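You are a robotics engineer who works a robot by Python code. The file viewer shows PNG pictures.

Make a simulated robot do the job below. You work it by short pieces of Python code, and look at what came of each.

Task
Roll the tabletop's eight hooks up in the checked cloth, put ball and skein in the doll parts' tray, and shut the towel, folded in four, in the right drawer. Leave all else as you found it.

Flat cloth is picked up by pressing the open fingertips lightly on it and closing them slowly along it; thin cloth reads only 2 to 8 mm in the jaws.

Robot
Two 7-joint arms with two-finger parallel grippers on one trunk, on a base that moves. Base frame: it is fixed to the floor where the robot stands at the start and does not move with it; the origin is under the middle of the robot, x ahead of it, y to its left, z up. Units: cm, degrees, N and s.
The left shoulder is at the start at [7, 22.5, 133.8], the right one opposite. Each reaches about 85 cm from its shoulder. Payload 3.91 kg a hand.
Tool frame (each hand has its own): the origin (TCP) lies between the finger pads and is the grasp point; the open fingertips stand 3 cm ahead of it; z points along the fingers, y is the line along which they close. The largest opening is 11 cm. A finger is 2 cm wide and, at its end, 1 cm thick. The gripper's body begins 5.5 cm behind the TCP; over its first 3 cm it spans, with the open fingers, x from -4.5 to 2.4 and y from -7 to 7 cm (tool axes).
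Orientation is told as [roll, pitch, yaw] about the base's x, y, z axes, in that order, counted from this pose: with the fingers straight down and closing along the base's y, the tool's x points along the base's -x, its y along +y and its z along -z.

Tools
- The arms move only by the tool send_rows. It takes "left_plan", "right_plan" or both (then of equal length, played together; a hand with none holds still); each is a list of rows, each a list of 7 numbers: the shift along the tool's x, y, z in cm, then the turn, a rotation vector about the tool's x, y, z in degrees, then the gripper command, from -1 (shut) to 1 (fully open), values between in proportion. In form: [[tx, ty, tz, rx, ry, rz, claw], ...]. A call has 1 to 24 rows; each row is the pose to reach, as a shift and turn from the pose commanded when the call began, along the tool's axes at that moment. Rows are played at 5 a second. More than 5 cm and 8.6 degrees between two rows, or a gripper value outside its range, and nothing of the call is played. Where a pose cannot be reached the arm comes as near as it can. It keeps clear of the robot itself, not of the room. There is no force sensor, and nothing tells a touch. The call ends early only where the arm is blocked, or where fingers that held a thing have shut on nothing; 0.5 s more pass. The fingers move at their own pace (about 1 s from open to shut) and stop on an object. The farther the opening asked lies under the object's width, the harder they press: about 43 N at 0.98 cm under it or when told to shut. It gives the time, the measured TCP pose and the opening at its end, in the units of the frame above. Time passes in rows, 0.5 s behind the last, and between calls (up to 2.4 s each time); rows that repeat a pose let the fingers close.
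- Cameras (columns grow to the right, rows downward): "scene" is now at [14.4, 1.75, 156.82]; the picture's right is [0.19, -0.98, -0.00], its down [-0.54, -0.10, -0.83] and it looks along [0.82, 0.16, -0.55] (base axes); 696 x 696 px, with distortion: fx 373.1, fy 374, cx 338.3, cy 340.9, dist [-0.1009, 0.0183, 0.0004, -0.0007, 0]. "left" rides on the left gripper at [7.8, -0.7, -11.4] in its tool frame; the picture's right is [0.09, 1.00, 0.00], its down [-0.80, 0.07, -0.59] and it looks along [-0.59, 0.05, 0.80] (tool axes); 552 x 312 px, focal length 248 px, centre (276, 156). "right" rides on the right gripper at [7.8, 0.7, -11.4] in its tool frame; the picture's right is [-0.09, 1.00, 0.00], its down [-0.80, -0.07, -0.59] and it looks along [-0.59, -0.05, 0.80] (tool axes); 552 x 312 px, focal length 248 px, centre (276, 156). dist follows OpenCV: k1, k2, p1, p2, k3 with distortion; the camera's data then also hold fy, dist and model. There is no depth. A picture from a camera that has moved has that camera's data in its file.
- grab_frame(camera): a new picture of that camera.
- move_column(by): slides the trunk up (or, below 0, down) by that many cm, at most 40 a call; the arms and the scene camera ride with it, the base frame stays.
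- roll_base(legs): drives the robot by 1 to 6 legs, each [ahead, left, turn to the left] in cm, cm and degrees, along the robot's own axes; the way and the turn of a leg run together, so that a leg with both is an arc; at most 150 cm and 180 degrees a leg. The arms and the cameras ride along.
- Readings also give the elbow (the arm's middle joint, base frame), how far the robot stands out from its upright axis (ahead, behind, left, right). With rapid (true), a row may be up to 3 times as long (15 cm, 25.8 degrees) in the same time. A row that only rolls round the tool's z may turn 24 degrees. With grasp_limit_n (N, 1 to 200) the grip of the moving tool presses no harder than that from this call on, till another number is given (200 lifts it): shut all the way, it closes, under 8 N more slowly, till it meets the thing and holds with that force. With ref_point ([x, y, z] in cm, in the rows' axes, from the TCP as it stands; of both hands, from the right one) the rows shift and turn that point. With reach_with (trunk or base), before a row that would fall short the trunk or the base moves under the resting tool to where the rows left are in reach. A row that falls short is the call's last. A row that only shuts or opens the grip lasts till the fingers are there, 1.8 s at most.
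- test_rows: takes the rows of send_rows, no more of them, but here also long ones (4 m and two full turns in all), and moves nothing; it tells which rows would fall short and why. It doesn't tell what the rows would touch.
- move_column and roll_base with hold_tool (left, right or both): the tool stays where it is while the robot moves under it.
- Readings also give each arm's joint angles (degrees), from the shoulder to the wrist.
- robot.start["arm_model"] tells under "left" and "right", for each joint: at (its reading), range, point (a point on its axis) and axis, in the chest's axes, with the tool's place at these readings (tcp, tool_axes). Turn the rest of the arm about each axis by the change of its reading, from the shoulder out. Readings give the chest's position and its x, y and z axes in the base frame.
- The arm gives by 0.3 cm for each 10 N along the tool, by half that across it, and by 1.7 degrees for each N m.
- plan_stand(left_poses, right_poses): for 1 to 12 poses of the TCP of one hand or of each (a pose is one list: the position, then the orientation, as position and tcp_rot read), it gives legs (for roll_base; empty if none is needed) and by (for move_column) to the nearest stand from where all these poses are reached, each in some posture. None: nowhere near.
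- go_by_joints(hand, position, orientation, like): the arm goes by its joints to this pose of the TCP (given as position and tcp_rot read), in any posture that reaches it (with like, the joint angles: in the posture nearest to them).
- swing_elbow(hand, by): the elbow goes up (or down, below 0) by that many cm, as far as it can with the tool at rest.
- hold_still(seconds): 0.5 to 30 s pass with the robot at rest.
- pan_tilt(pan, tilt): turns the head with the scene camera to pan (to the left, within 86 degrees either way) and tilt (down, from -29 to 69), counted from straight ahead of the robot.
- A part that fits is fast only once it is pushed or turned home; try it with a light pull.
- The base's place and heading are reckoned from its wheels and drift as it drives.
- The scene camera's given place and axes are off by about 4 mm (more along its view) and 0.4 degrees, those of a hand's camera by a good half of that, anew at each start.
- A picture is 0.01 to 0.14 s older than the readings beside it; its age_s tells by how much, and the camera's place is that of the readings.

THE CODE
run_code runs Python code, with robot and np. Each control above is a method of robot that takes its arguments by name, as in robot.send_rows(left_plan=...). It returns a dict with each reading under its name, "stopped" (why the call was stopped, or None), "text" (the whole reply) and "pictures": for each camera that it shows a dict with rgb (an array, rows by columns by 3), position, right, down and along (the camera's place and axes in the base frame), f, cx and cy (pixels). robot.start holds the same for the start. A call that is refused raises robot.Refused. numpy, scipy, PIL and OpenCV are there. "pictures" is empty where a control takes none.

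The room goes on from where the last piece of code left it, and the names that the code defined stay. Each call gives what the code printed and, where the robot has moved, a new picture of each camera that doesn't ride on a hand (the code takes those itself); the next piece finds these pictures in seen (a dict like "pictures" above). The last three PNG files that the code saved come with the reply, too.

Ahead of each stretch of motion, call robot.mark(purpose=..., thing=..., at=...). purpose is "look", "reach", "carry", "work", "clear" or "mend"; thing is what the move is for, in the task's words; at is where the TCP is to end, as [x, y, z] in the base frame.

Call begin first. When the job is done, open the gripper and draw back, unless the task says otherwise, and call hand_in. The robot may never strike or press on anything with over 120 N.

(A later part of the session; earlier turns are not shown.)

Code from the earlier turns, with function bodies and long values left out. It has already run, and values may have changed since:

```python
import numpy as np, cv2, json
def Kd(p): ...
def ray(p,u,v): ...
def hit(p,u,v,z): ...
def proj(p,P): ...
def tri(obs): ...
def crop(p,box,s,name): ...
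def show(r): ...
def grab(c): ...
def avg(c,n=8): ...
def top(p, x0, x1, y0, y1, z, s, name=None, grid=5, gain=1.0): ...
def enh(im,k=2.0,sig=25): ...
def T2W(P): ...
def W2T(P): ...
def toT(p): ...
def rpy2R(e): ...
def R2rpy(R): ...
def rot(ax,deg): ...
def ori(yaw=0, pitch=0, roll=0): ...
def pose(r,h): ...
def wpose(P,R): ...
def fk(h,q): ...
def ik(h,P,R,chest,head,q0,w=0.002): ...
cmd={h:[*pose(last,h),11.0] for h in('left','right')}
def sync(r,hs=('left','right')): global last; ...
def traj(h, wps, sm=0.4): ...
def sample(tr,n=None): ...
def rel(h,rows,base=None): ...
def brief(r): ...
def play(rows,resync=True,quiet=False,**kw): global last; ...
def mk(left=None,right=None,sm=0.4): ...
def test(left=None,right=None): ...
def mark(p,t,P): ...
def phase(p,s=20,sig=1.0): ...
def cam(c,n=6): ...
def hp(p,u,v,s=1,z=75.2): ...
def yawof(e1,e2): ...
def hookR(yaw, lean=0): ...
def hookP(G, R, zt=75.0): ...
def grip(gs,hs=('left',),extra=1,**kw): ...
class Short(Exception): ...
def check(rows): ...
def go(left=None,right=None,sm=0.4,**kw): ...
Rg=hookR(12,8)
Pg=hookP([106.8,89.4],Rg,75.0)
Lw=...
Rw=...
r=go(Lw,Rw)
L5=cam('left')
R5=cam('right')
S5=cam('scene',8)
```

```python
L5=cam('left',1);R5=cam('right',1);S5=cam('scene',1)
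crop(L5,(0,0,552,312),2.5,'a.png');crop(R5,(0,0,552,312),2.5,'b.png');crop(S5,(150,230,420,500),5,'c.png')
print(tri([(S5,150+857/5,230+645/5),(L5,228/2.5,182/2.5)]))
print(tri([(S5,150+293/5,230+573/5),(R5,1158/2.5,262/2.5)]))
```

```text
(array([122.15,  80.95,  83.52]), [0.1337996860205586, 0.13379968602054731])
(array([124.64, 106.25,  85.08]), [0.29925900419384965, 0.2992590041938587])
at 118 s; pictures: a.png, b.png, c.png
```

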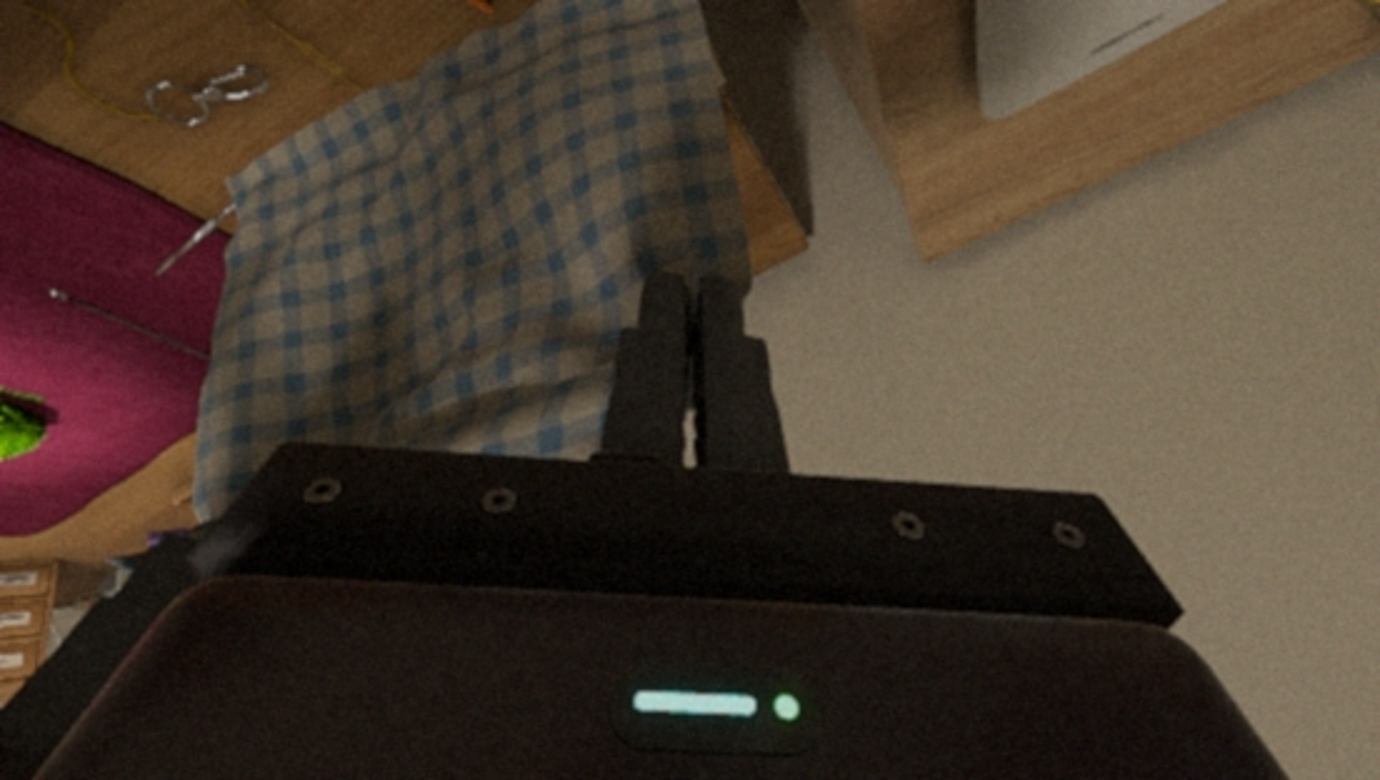

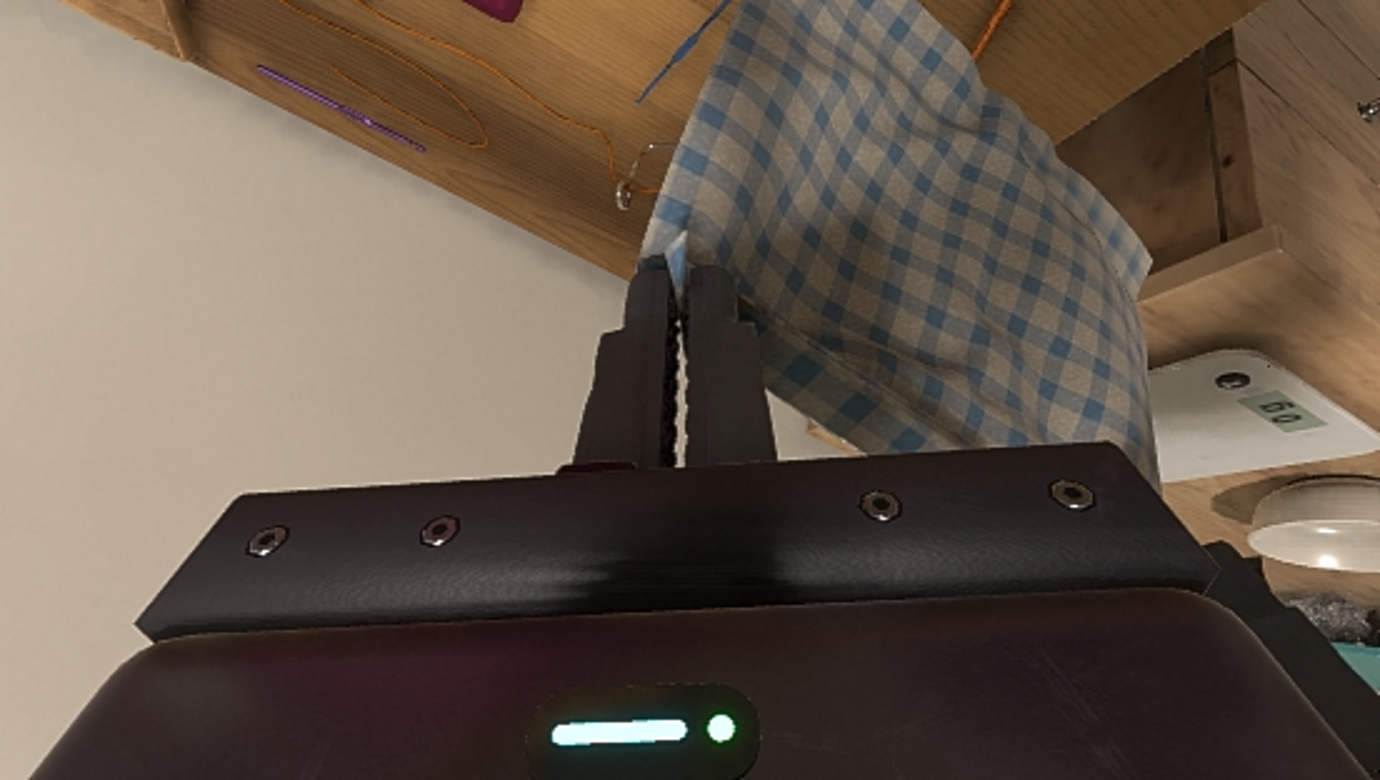

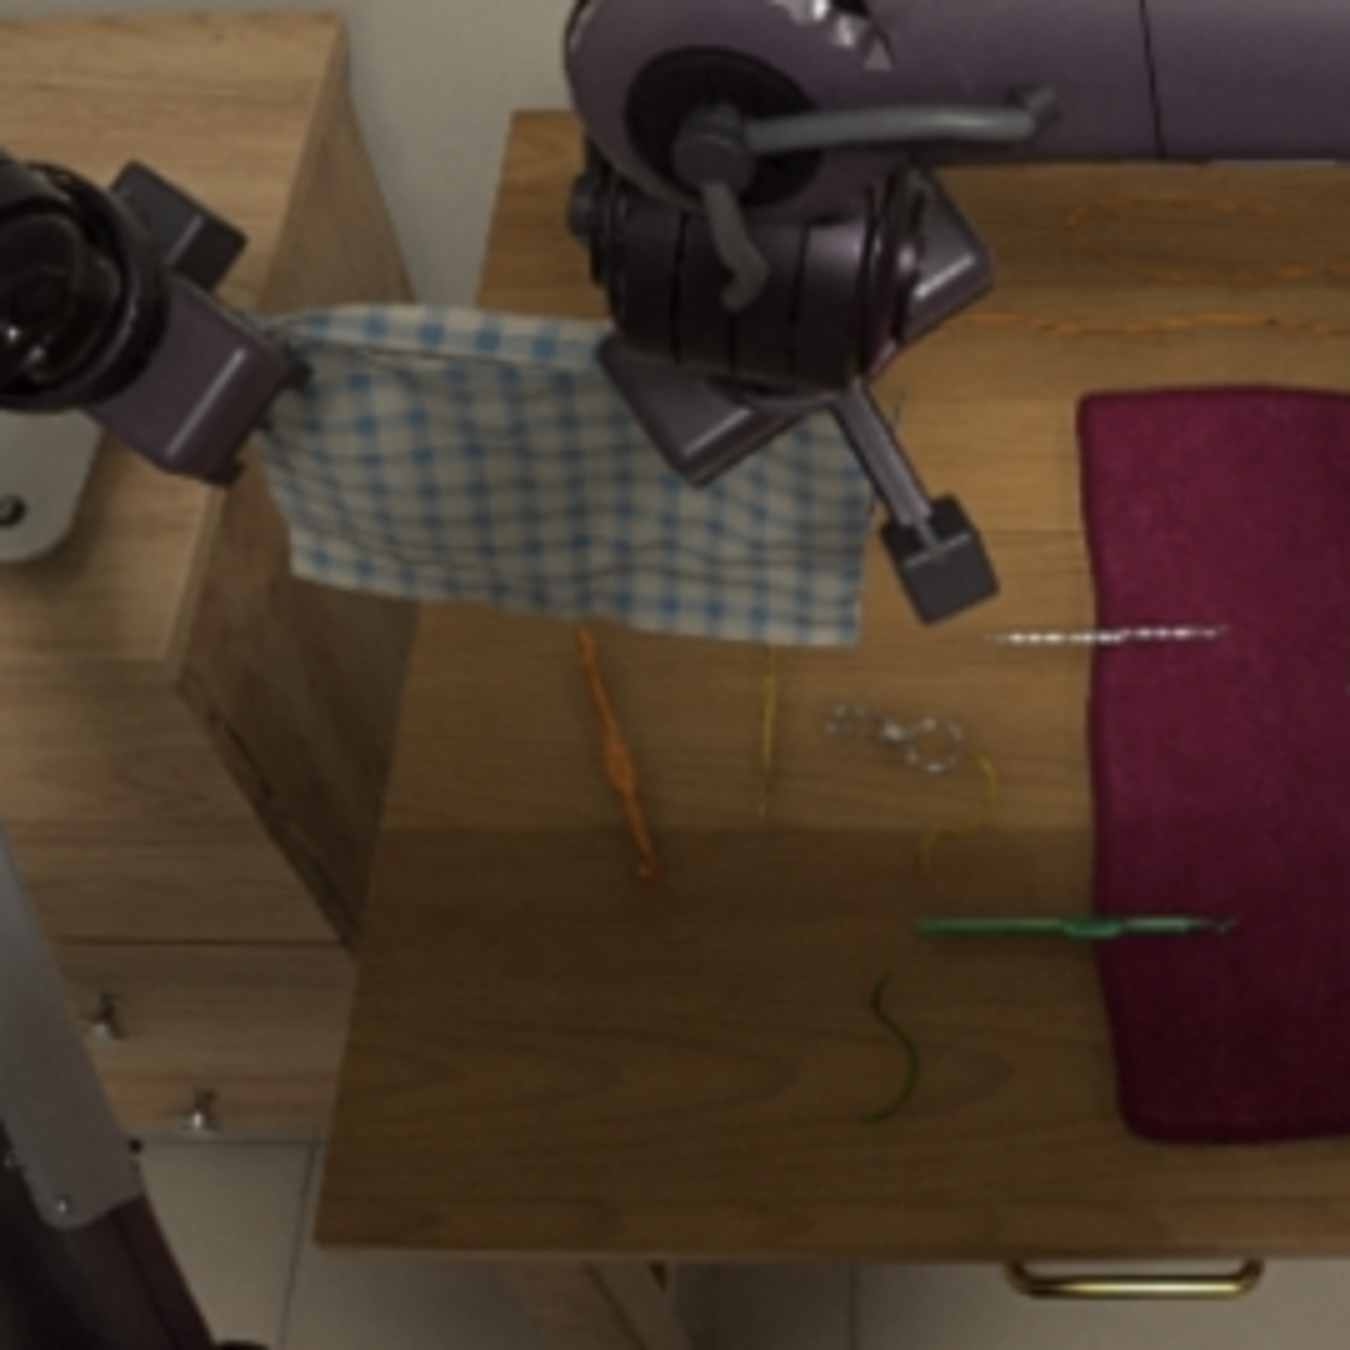

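```python
r=robot.hold_still(seconds=1.0);brief(r)
L5=cam('left',1);R5=cam('right',1);S5=cam('scene',1)
crop(L5,(0,0,552,312),2.5,'a.png');crop(R5,(0,0,552,312),2.5,'b.png');crop(S5,(150,230,420,500),5,'c.png')
```

```text
left [119.92 102.08 105.06] rpy [ 19.5 -26.  -39.9] w 0.25 q [14.2, -10.5, 22.8, 111.4, -62.8, -91.9, 2.6] elb [ 82.  95. 106.]
right [119.97  80.98 105.05] rpy [-19.6 -25.7  39.3] w 0.31 q [91.1, 6.9, -100.7, 88.0, -74.0, -30.3, 135.0] elb [103.  53. 134.]
t 118.6 chest [ 66.23  77.05 133.8 ] head -0.1 stopped None
at 119 s; pictures: scene, a.png, b.png, c.png
```

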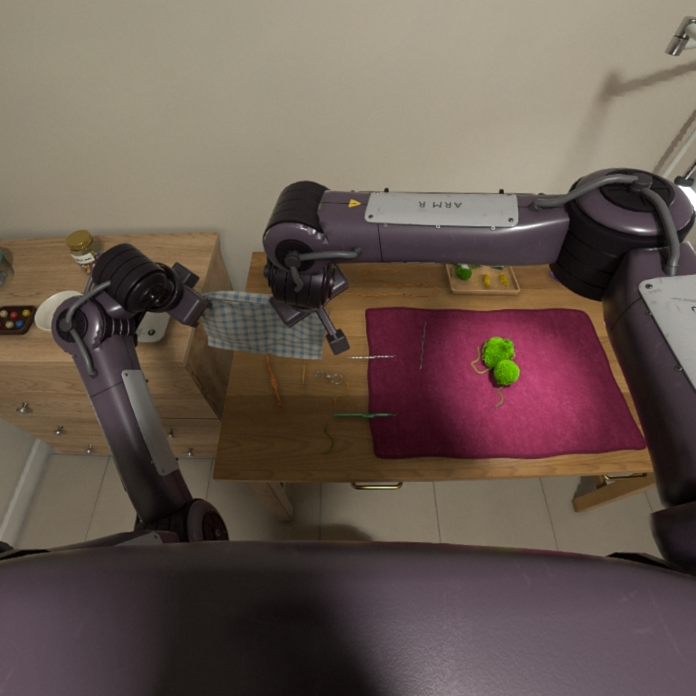

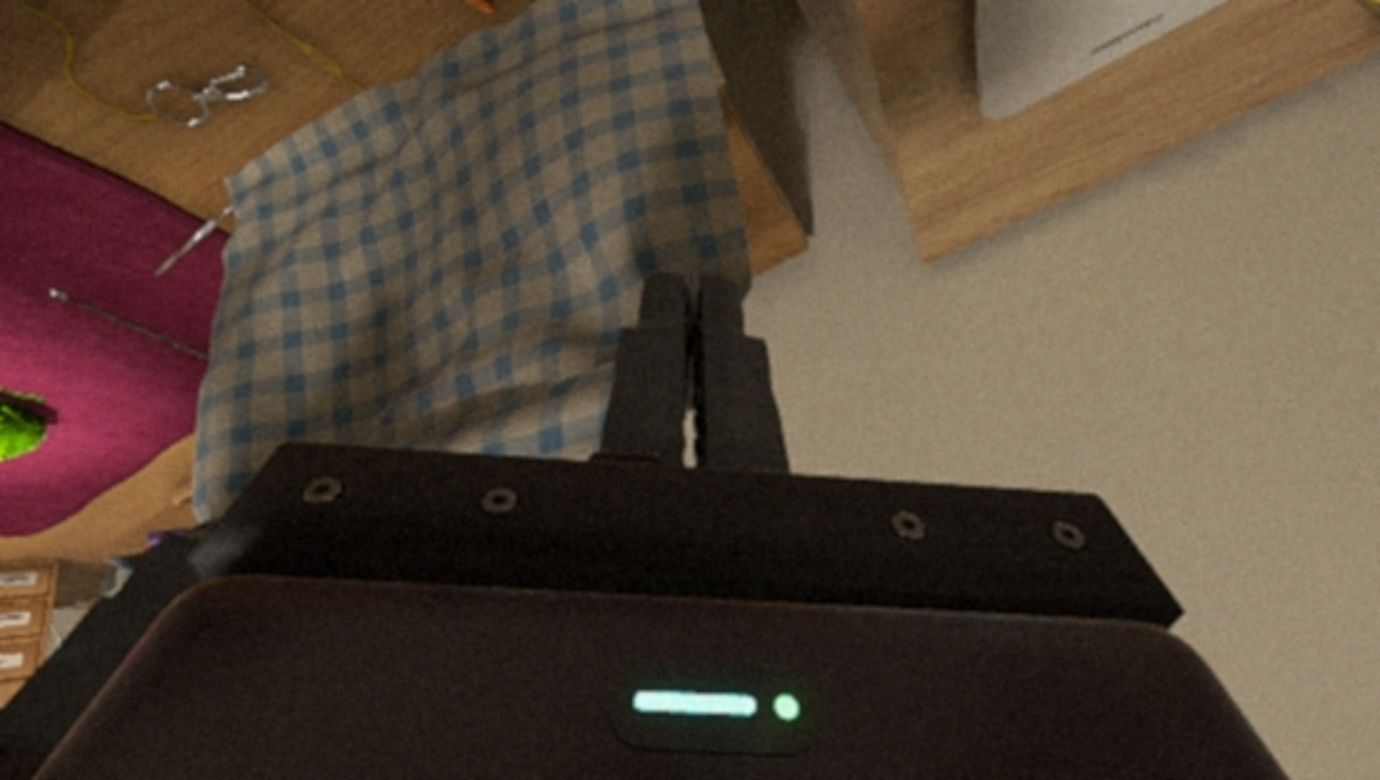

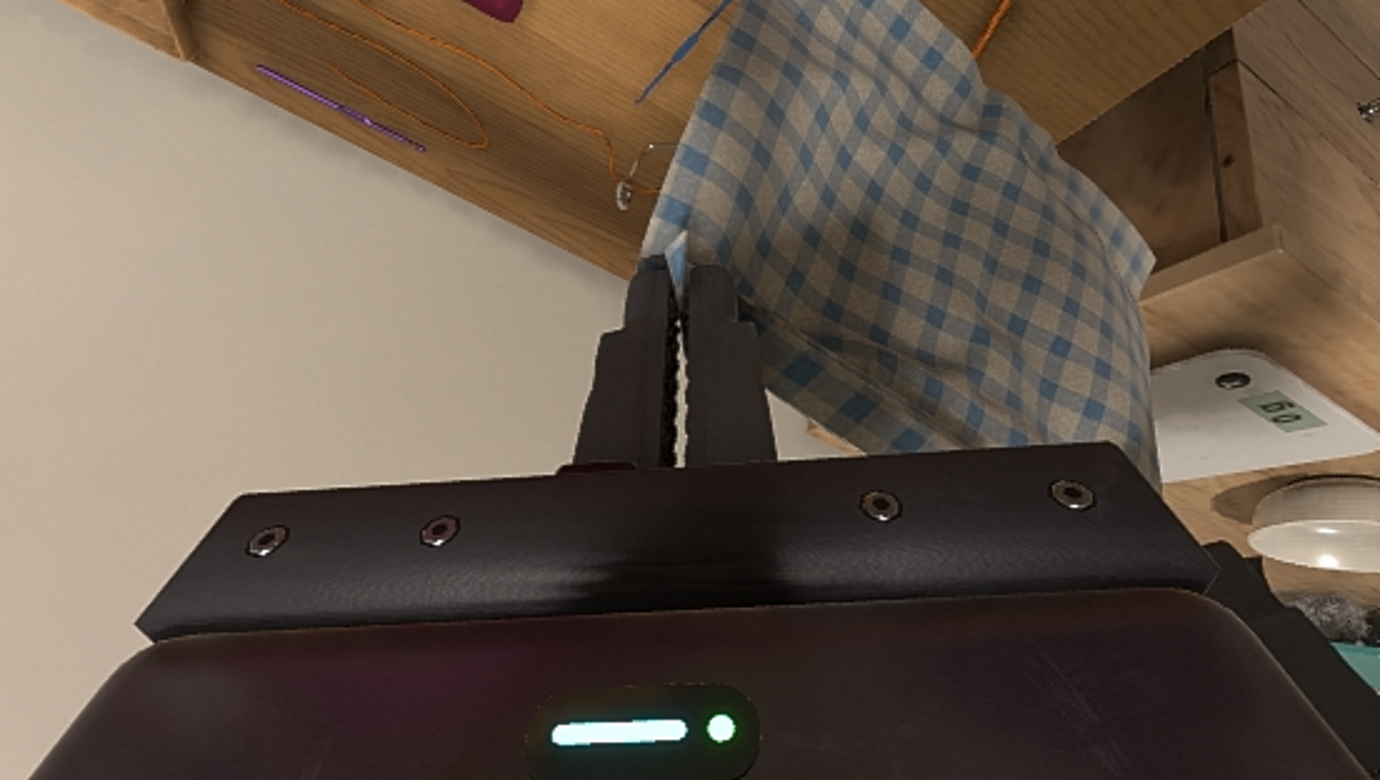

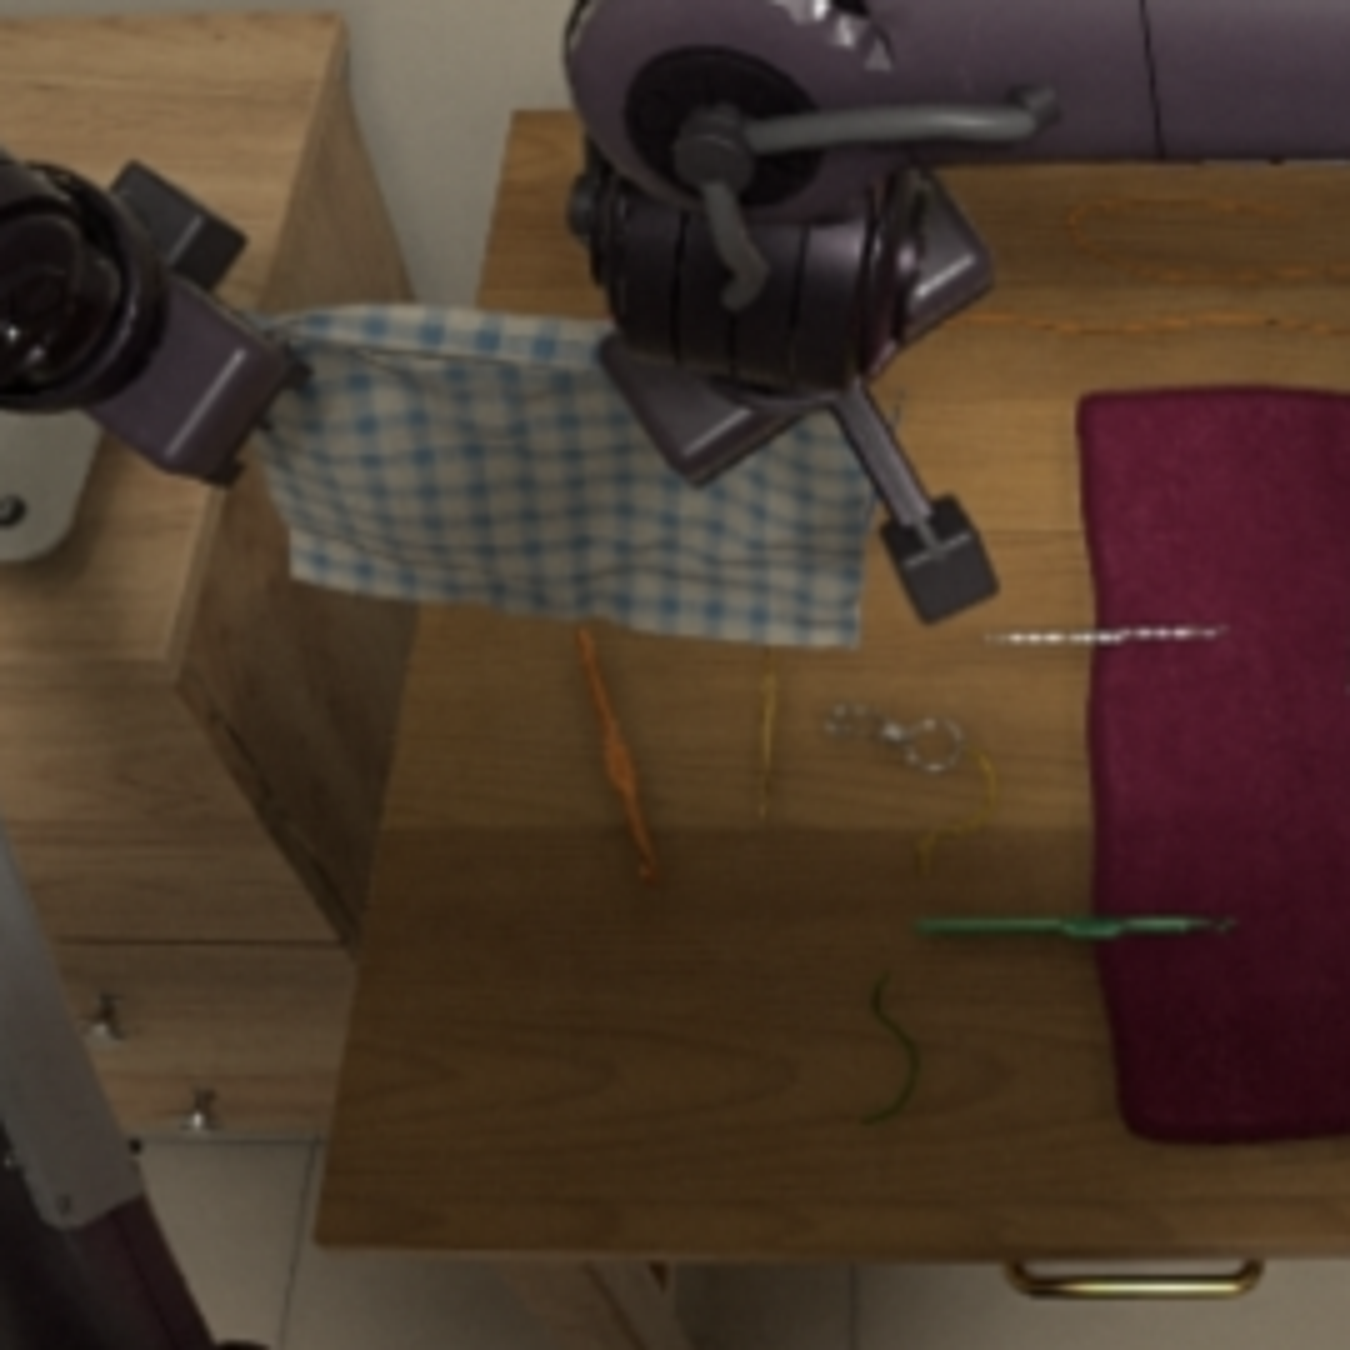

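```python
pts=[(123,98,-32,.7),(117.5,96.3,-30,.5),(111,93.8,-27,.6),(103.3,87.5,-20,.8),(98.3,82,-14,.7),(96.3,79.4,-10,.6)]
Lw=[dict(p=[a,102.3,z],R=ori(-35-10*i/5,p),T=T) for i,(a,z,p,T) in enumerate(pts)]
Rw=[dict(p=[a+.3,80.8,z],R=ori(35+10*i/5,p),T=T) for i,(a,z,p,T) in enumerate(pts)]
mark('mend','checked cloth',[96.3,91.5,79.4])
r=go(Lw,Rw)
L5=cam('left',3);R5=cam('right',3);S5=cam('scene',8)
crop(L5,(0,0,552,312),2.5,'a.png');crop(R5,(0,0,552,312),2.5,'b.png');top(S5,92,140,64,110,75.1,25,'c.png',grid=2,gain=1.5)
```

```text
left [ 96.26 102.3   79.36] rpy [  7.4  -7.4 -45.4] w 0.25 q [-29.2, 26.0, -4.2, 109.4, -36.3, -60.7, 8.1] elb [ 61. 112. 109.]
right [96.51 80.72 79.33] rpy [-7.2 -7.3 45.7] w 0.31 q [63.0, 1.1, -120.0, 87.0, -56.9, -35.7, 130.0] elb [ 99.  56. 119.]
t 123.4 chest [ 66.    77.13 133.83] head -0.1 stopped None
at 123 s; pictures: scene, a.png, b.png, c.png
```

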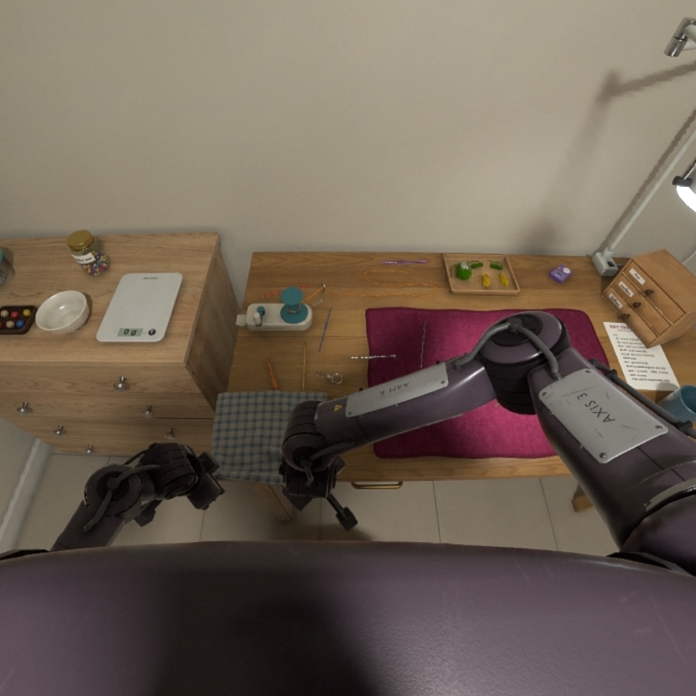

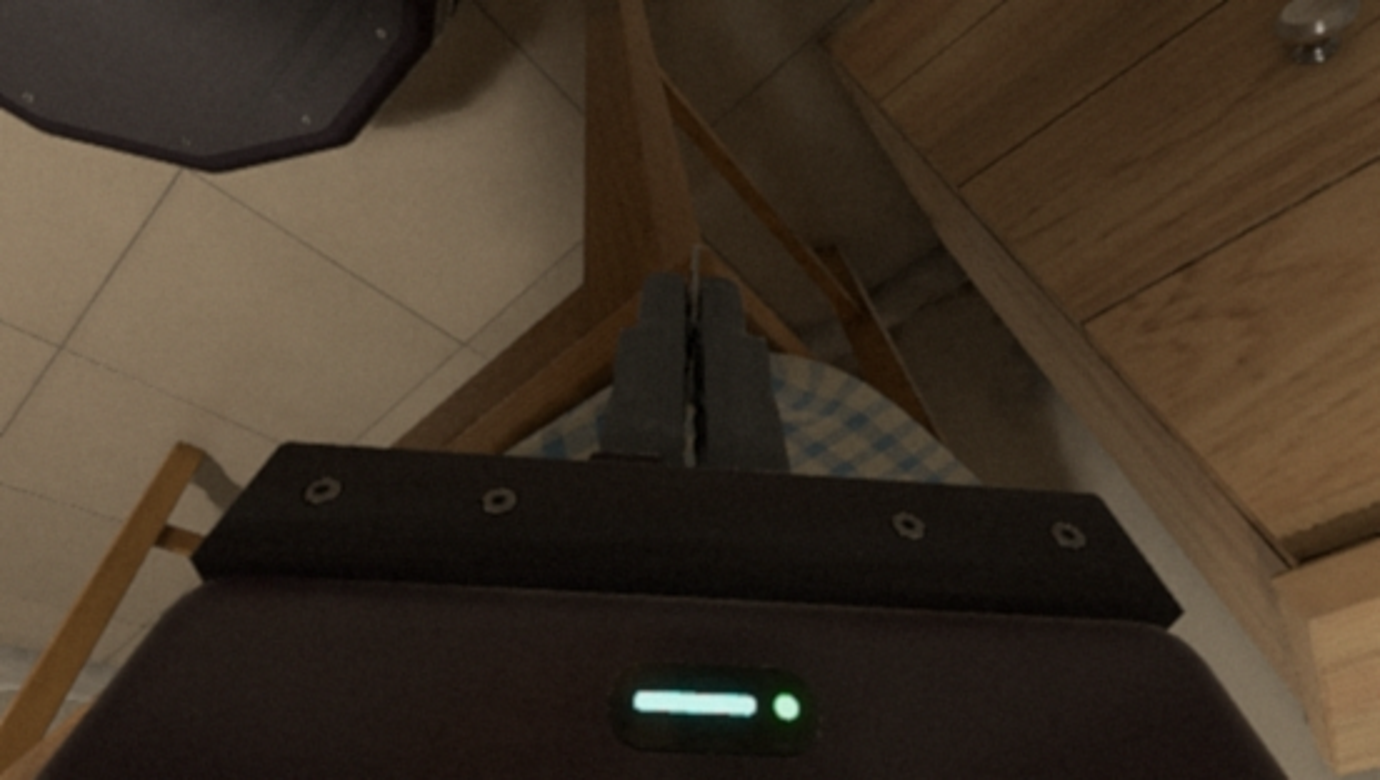

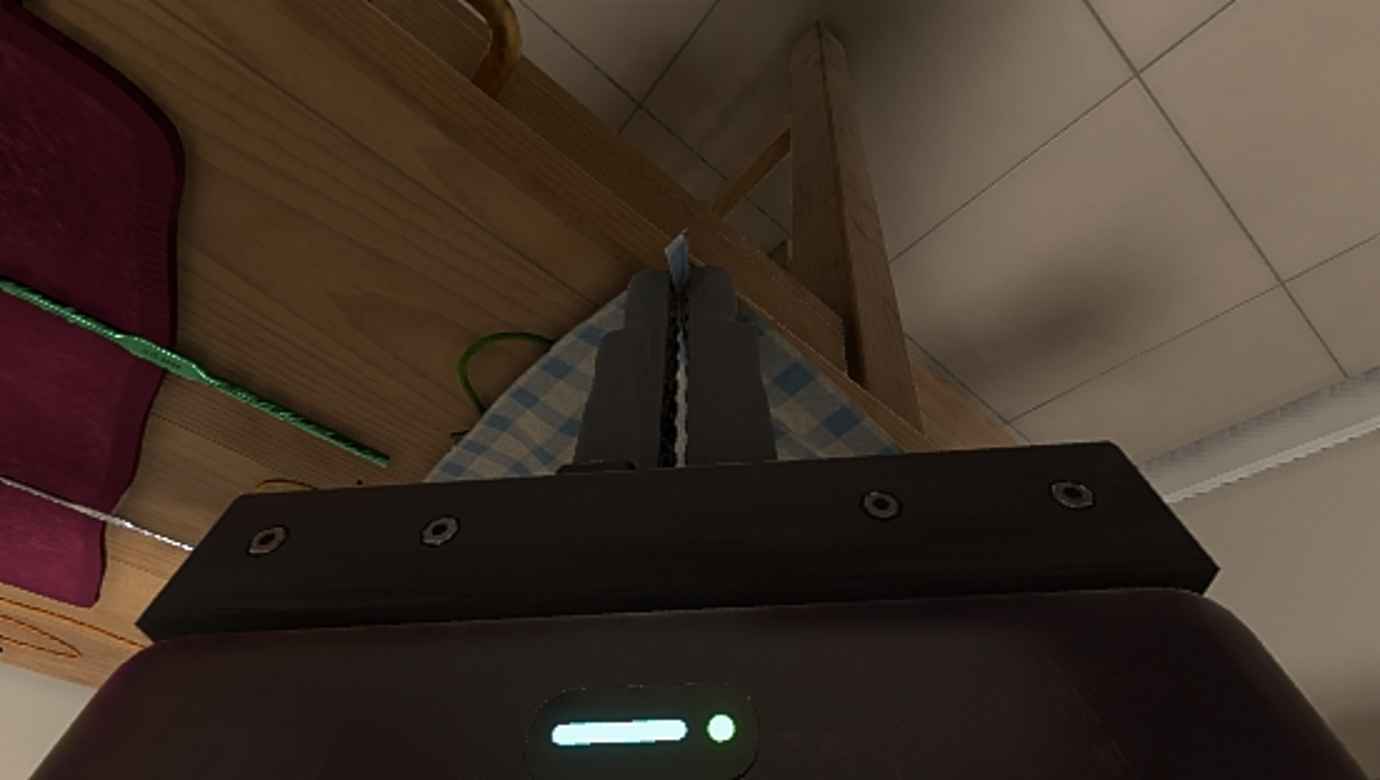

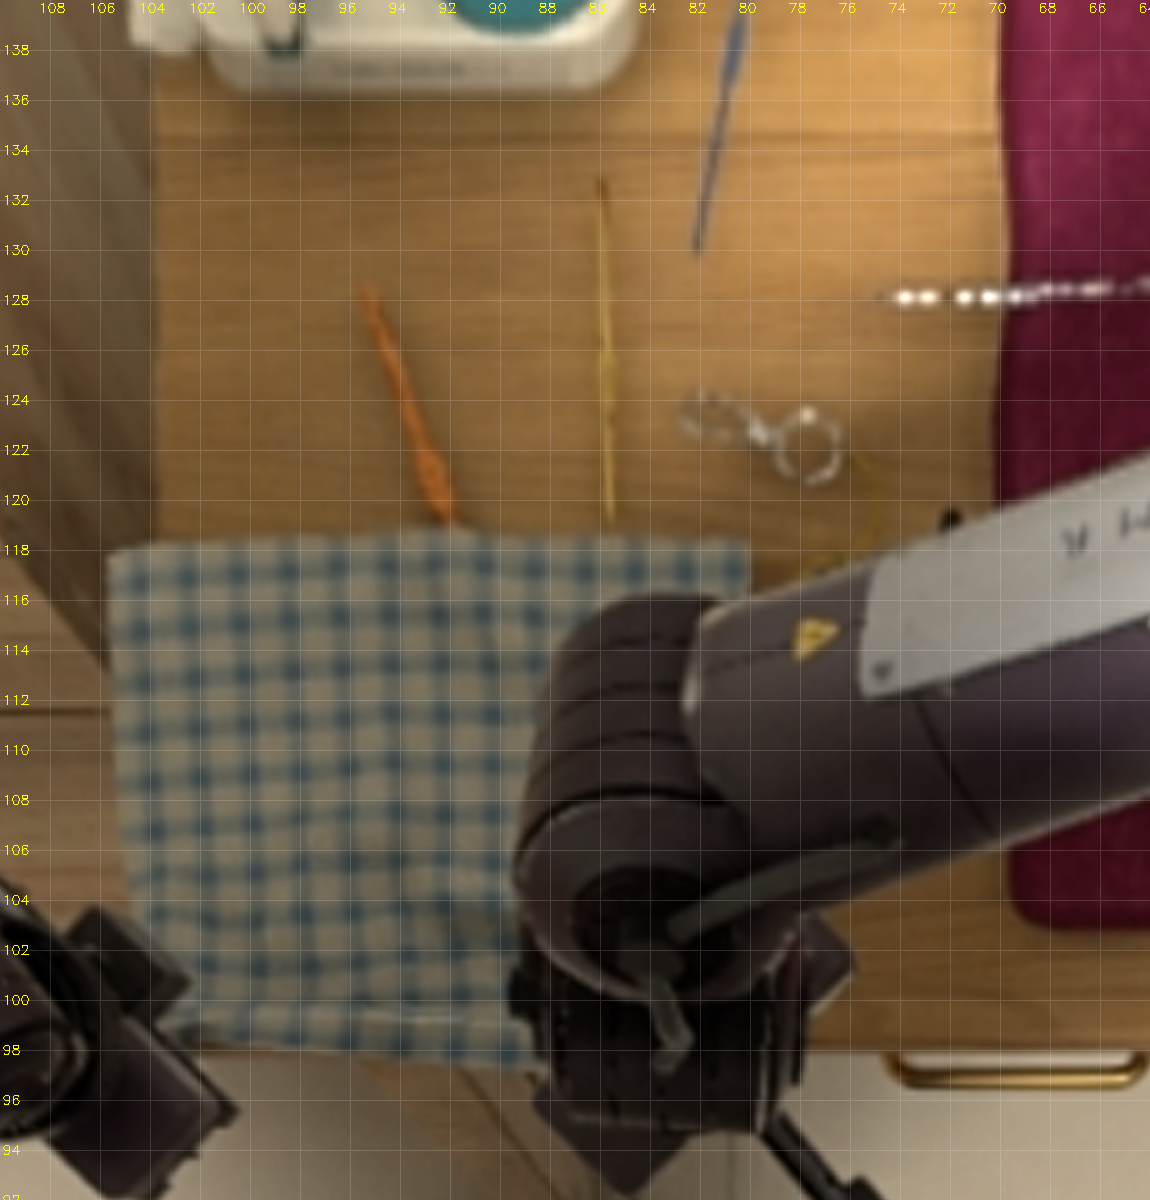

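```python
mark('clear','checked cloth',[95,91.5,84])
r=grip([2.6],hs=('left','right'),quiet=True)
PL,PR=cmd['left'][0],cmd['right'][0]
Go=np.array([123.0,92.9]);Ro=hookR(19,10);Po=hookP(Go,Ro)
Gg=np.array([112.4,72.2]);Rg=hookR(90,10);Pg=hookP(Gg,Rg)
mark('reach','orange and green hooks',Po+[0,0,3])
r=go([dict(p=PL+[-1.2,1,4],T=.5),dict(p=[104,100,86],R=ori(-20,-10),T=.7),dict(p=Po+[-1,0,4],R=Ro,g=2.6,T=1.1)],
     [dict(p=PR+[-1.2,-1,4],T=.5),dict(p=[102,76,85],R=ori(60,-4,4),T=.7),dict(p=Pg+[0,-.5,3.5],R=Rg,g=2.4,T=1.1)])
L5=cam('left',3);R5=cam('right',3);S5=cam('scene',8)
top(L5,110,134,80,104,75.3,40,'a.png',grid=1,gain=1.5);top(R5,104,122,62,86,75.4,40,'b.png',grid=1,gain=1.5);top(S5,92,140,64,110,75.1,25,'c.png',grid=2,gain=1.5)
```

```text
left [122.01  92.9   81.98] rpy [ 0.4 -9.8 19. ] w 2.57 q [19.5, 4.4, -16.1, 67.4, -15.2, -76.4, 48.6] elb [ 84. 101. 106.]
right [112.46  71.43  81.61] rpy [  0.3 -10.   90. ] w 2.6 q [76.4, 16.4, -123.3, 75.5, -42.3, 0.8, 61.5] elb [101.  48. 126.]
t 128.0 chest [ 66.23  76.99 133.84] head -0.1 stopped None
at 128 s; pictures: scene, a.png, b.png, c.png
```

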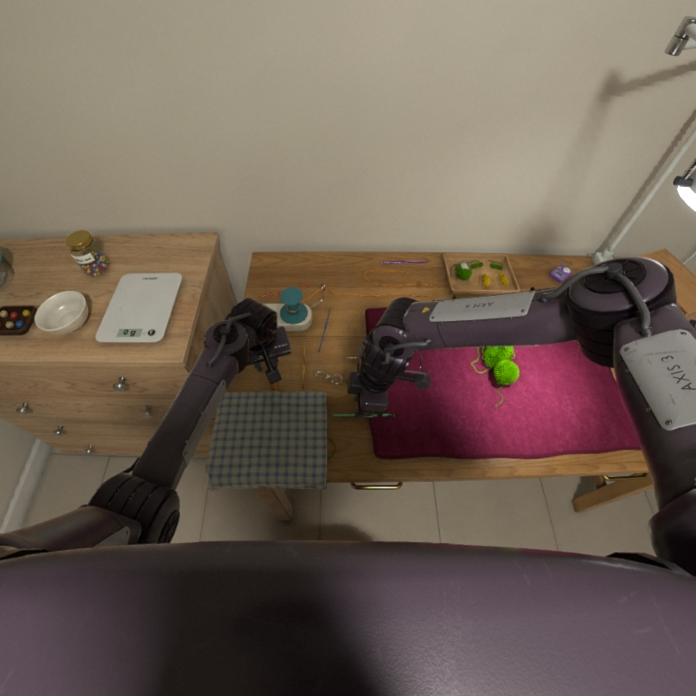

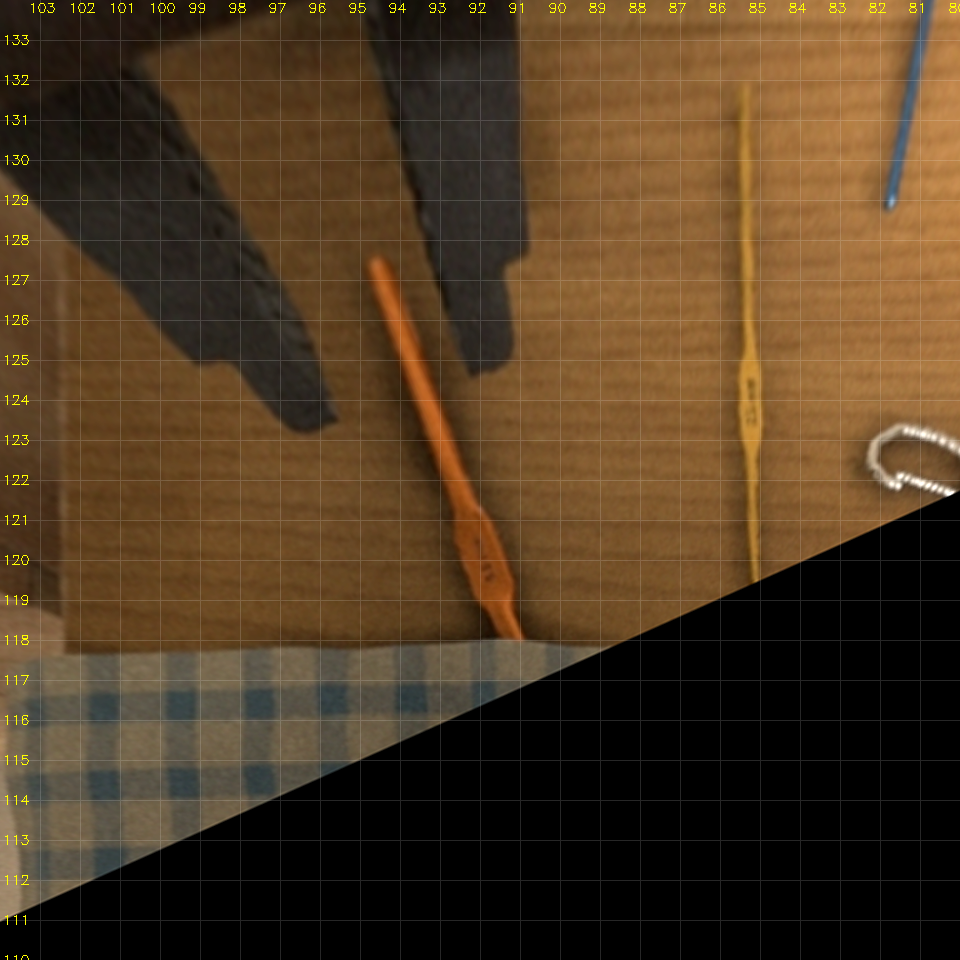

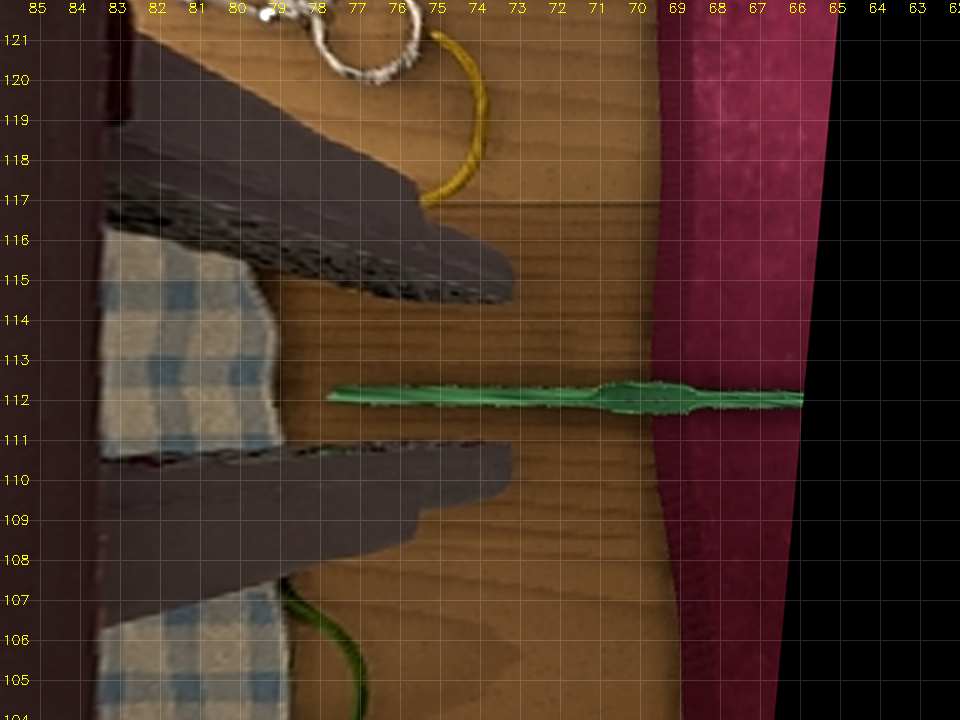

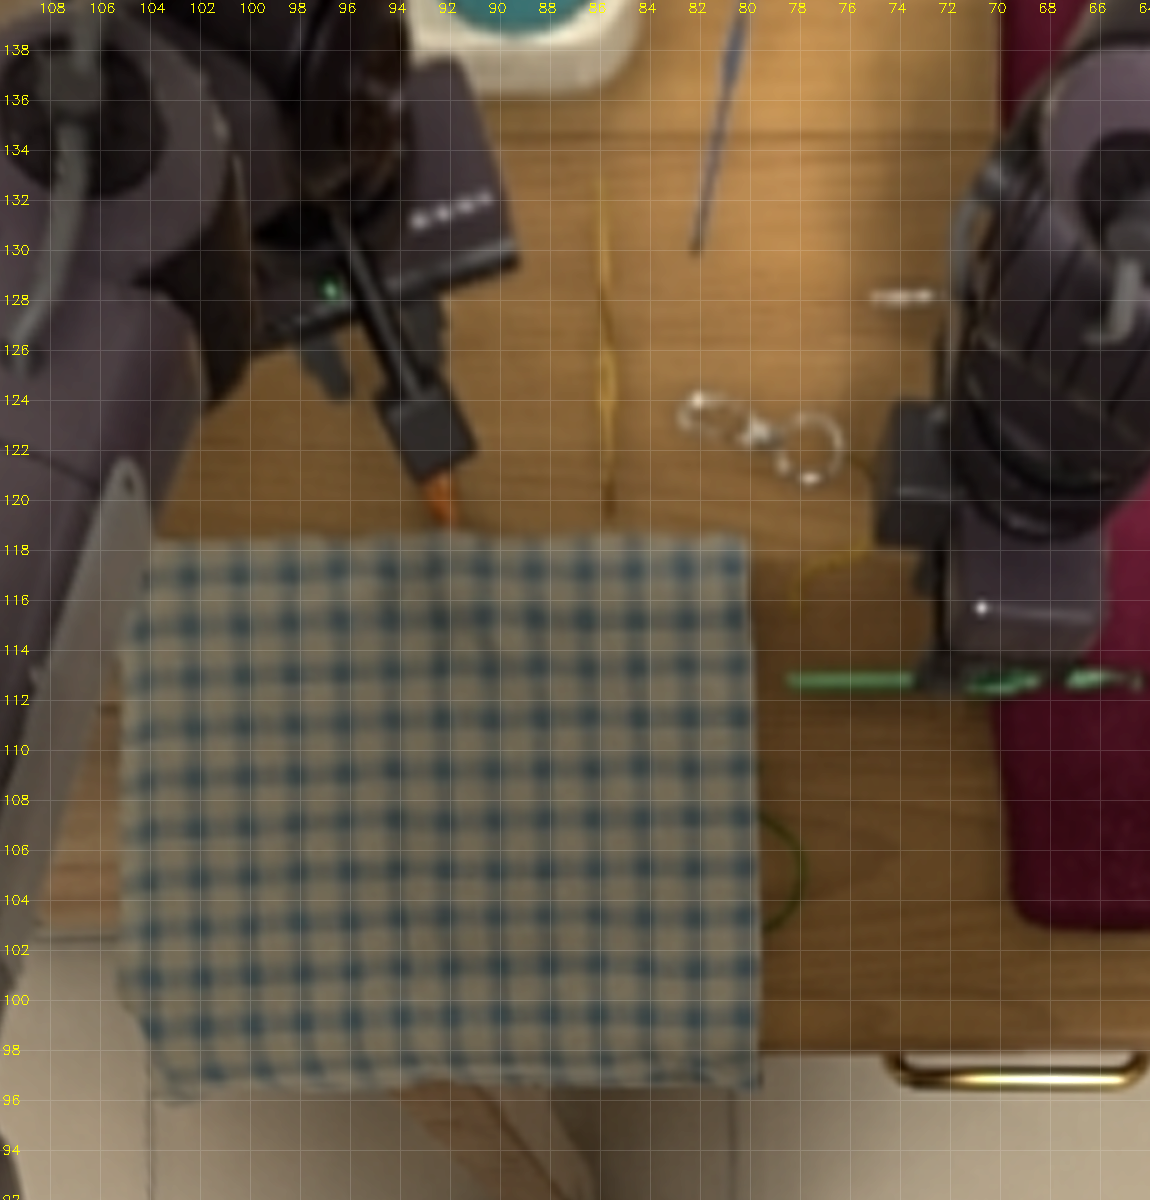

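```python
Go=np.array([122.9,92.9]);Ro=hookR(20.2,10);Po=hookP(Go,Ro,75.0)
Gg=np.array([112.1,72.6]);Rg=hookR(90,10);Pg=hookP(Gg,Rg,75.05)
mark('reach','orange and green hooks',Po)
r=go([dict(p=Po+[0,0,1],R=Ro,g=2.2,T=.4),dict(p=Po,T=.3)],[dict(p=Pg+[0,0,1],R=Rg,g=2.0,T=.4),dict(p=Pg,T=.3)],resync=False,quiet=True)
print(pose(r,'left')[0],Po,pose(r,'right')[0],Pg)
r=grip([0],hs=('left','right'),quiet=True);print(r['left_width'],r['right_width'])
d=np.array([np.cos(np.radians(20.2)),np.sin(np.radians(20.2)),0])
if r['left_width']>.15:
    Rp=hookR(90,10);Pp=hookP([110.7,94.2],Rp,75.2)
    mark('carry','orange hook',Pp)
    r=go([dict(p=Po+d*4.2+[0,0,.5],v=8),dict(p=Po+d*5+[0,0,3],v=10),dict(p=[120,94.5,83],R=hookR(55,10)),dict(p=Pp+[0,0,2.5],R=Rp),dict(p=Pp,v=6)],
         [dict(p=Pg+[0,0,3],T=.6),dict(p=Pg+[0,-3,6],T=.8),dict(T=1.9)])
    L5=cam('left',3);crop(L5,(0,0,552,312),2.5,'a.png')
```

```text
[122.77  92.8   78.12] [122.76  92.85  78.11] [112.14  72.46  78.14] [112.1   72.45  78.16]
0.43 0.28
left [110.63  93.92  78.37] rpy [-0.  -9.8 89.9] w 0.43 q [5.2, 4.9, -25.0, 78.7, 26.6, -84.6, 87.7] elb [ 77. 101. 104.]
right [112.1   69.49  84.12] rpy [  0. -10.  90.] w 0.28 q [80.1, 21.5, -122.9, 82.5, -43.7, -0.3, 61.8] elb [101.  45. 128.]
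t 135.2 chest [ 66.2   76.94 133.78] head -0.1 stopped None
at 135 s; pictures: scene, a.png
```

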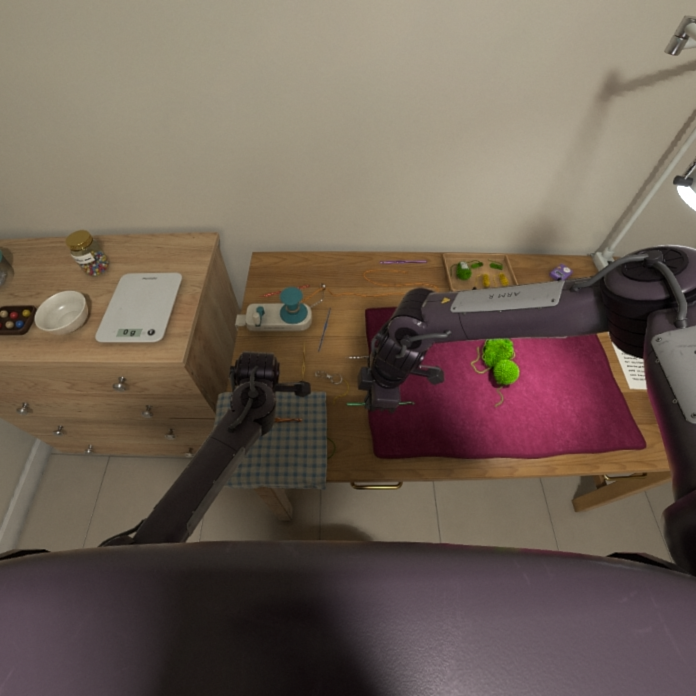

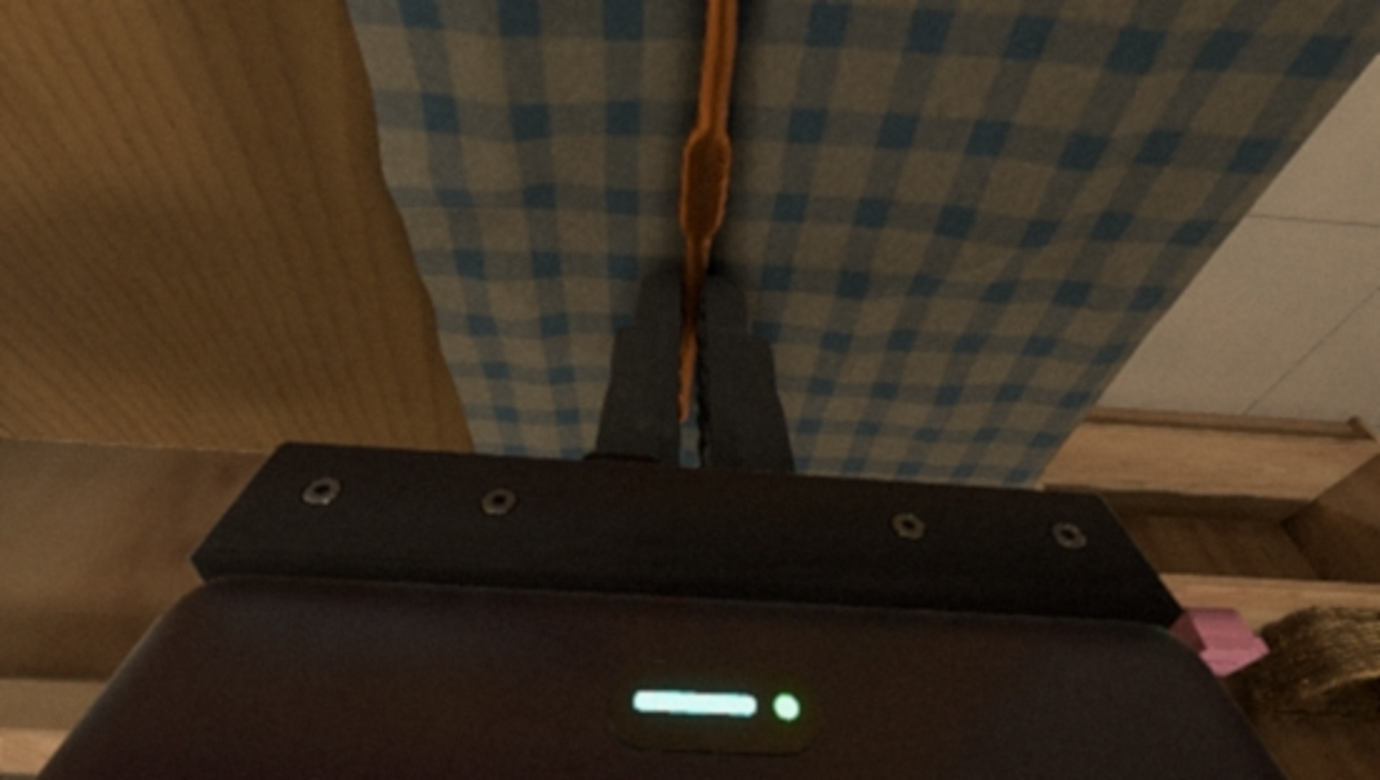

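```python
r=grip([1.5],quiet=True,extra=0)
P0=cmd['left'][0]
Gd=np.array([126.8,85.28]);Rd=hookR(1.4,8);Pd=hookP(Gd,Rd,74.97)
mark('reach','gold hook',Pd)
r=go([dict(p=P0+[0,0,3],v=12),dict(p=Pd+[-1,0,3.5],R=Rd,g=2.2),dict(p=Pd+[0,0,1],v=10),dict(p=Pd,v=4)],resync=False)
r=grip([0],quiet=True);print(Pd,pose(r,'left')[0],r['left_width'])
L5=cam('left',3);crop(L5,(130,0,430,190),4,'a.png')
```

```text
left [126.92  85.26  78.1 ] rpy [-0.  -8.   1.6] w 2.14 q [39.8, -5.1, -23.0, 29.9, -15.5, -60.2, 37.2] elb [ 93.  96. 112.]
right [112.08  69.43  84.14] rpy [  0. -10.  90.] w 0.28 q [80.1, 21.6, -122.9, 82.7, -43.7, -0.4, 61.9] elb [101.  45. 128.]
t 139.8 chest [ 66.23  76.88 133.81] head -0.1 stopped None
[126.68  85.28  78.07] [126.88  85.26  78.1 ] 0.15
at 141 s; pictures: scene, a.png
```

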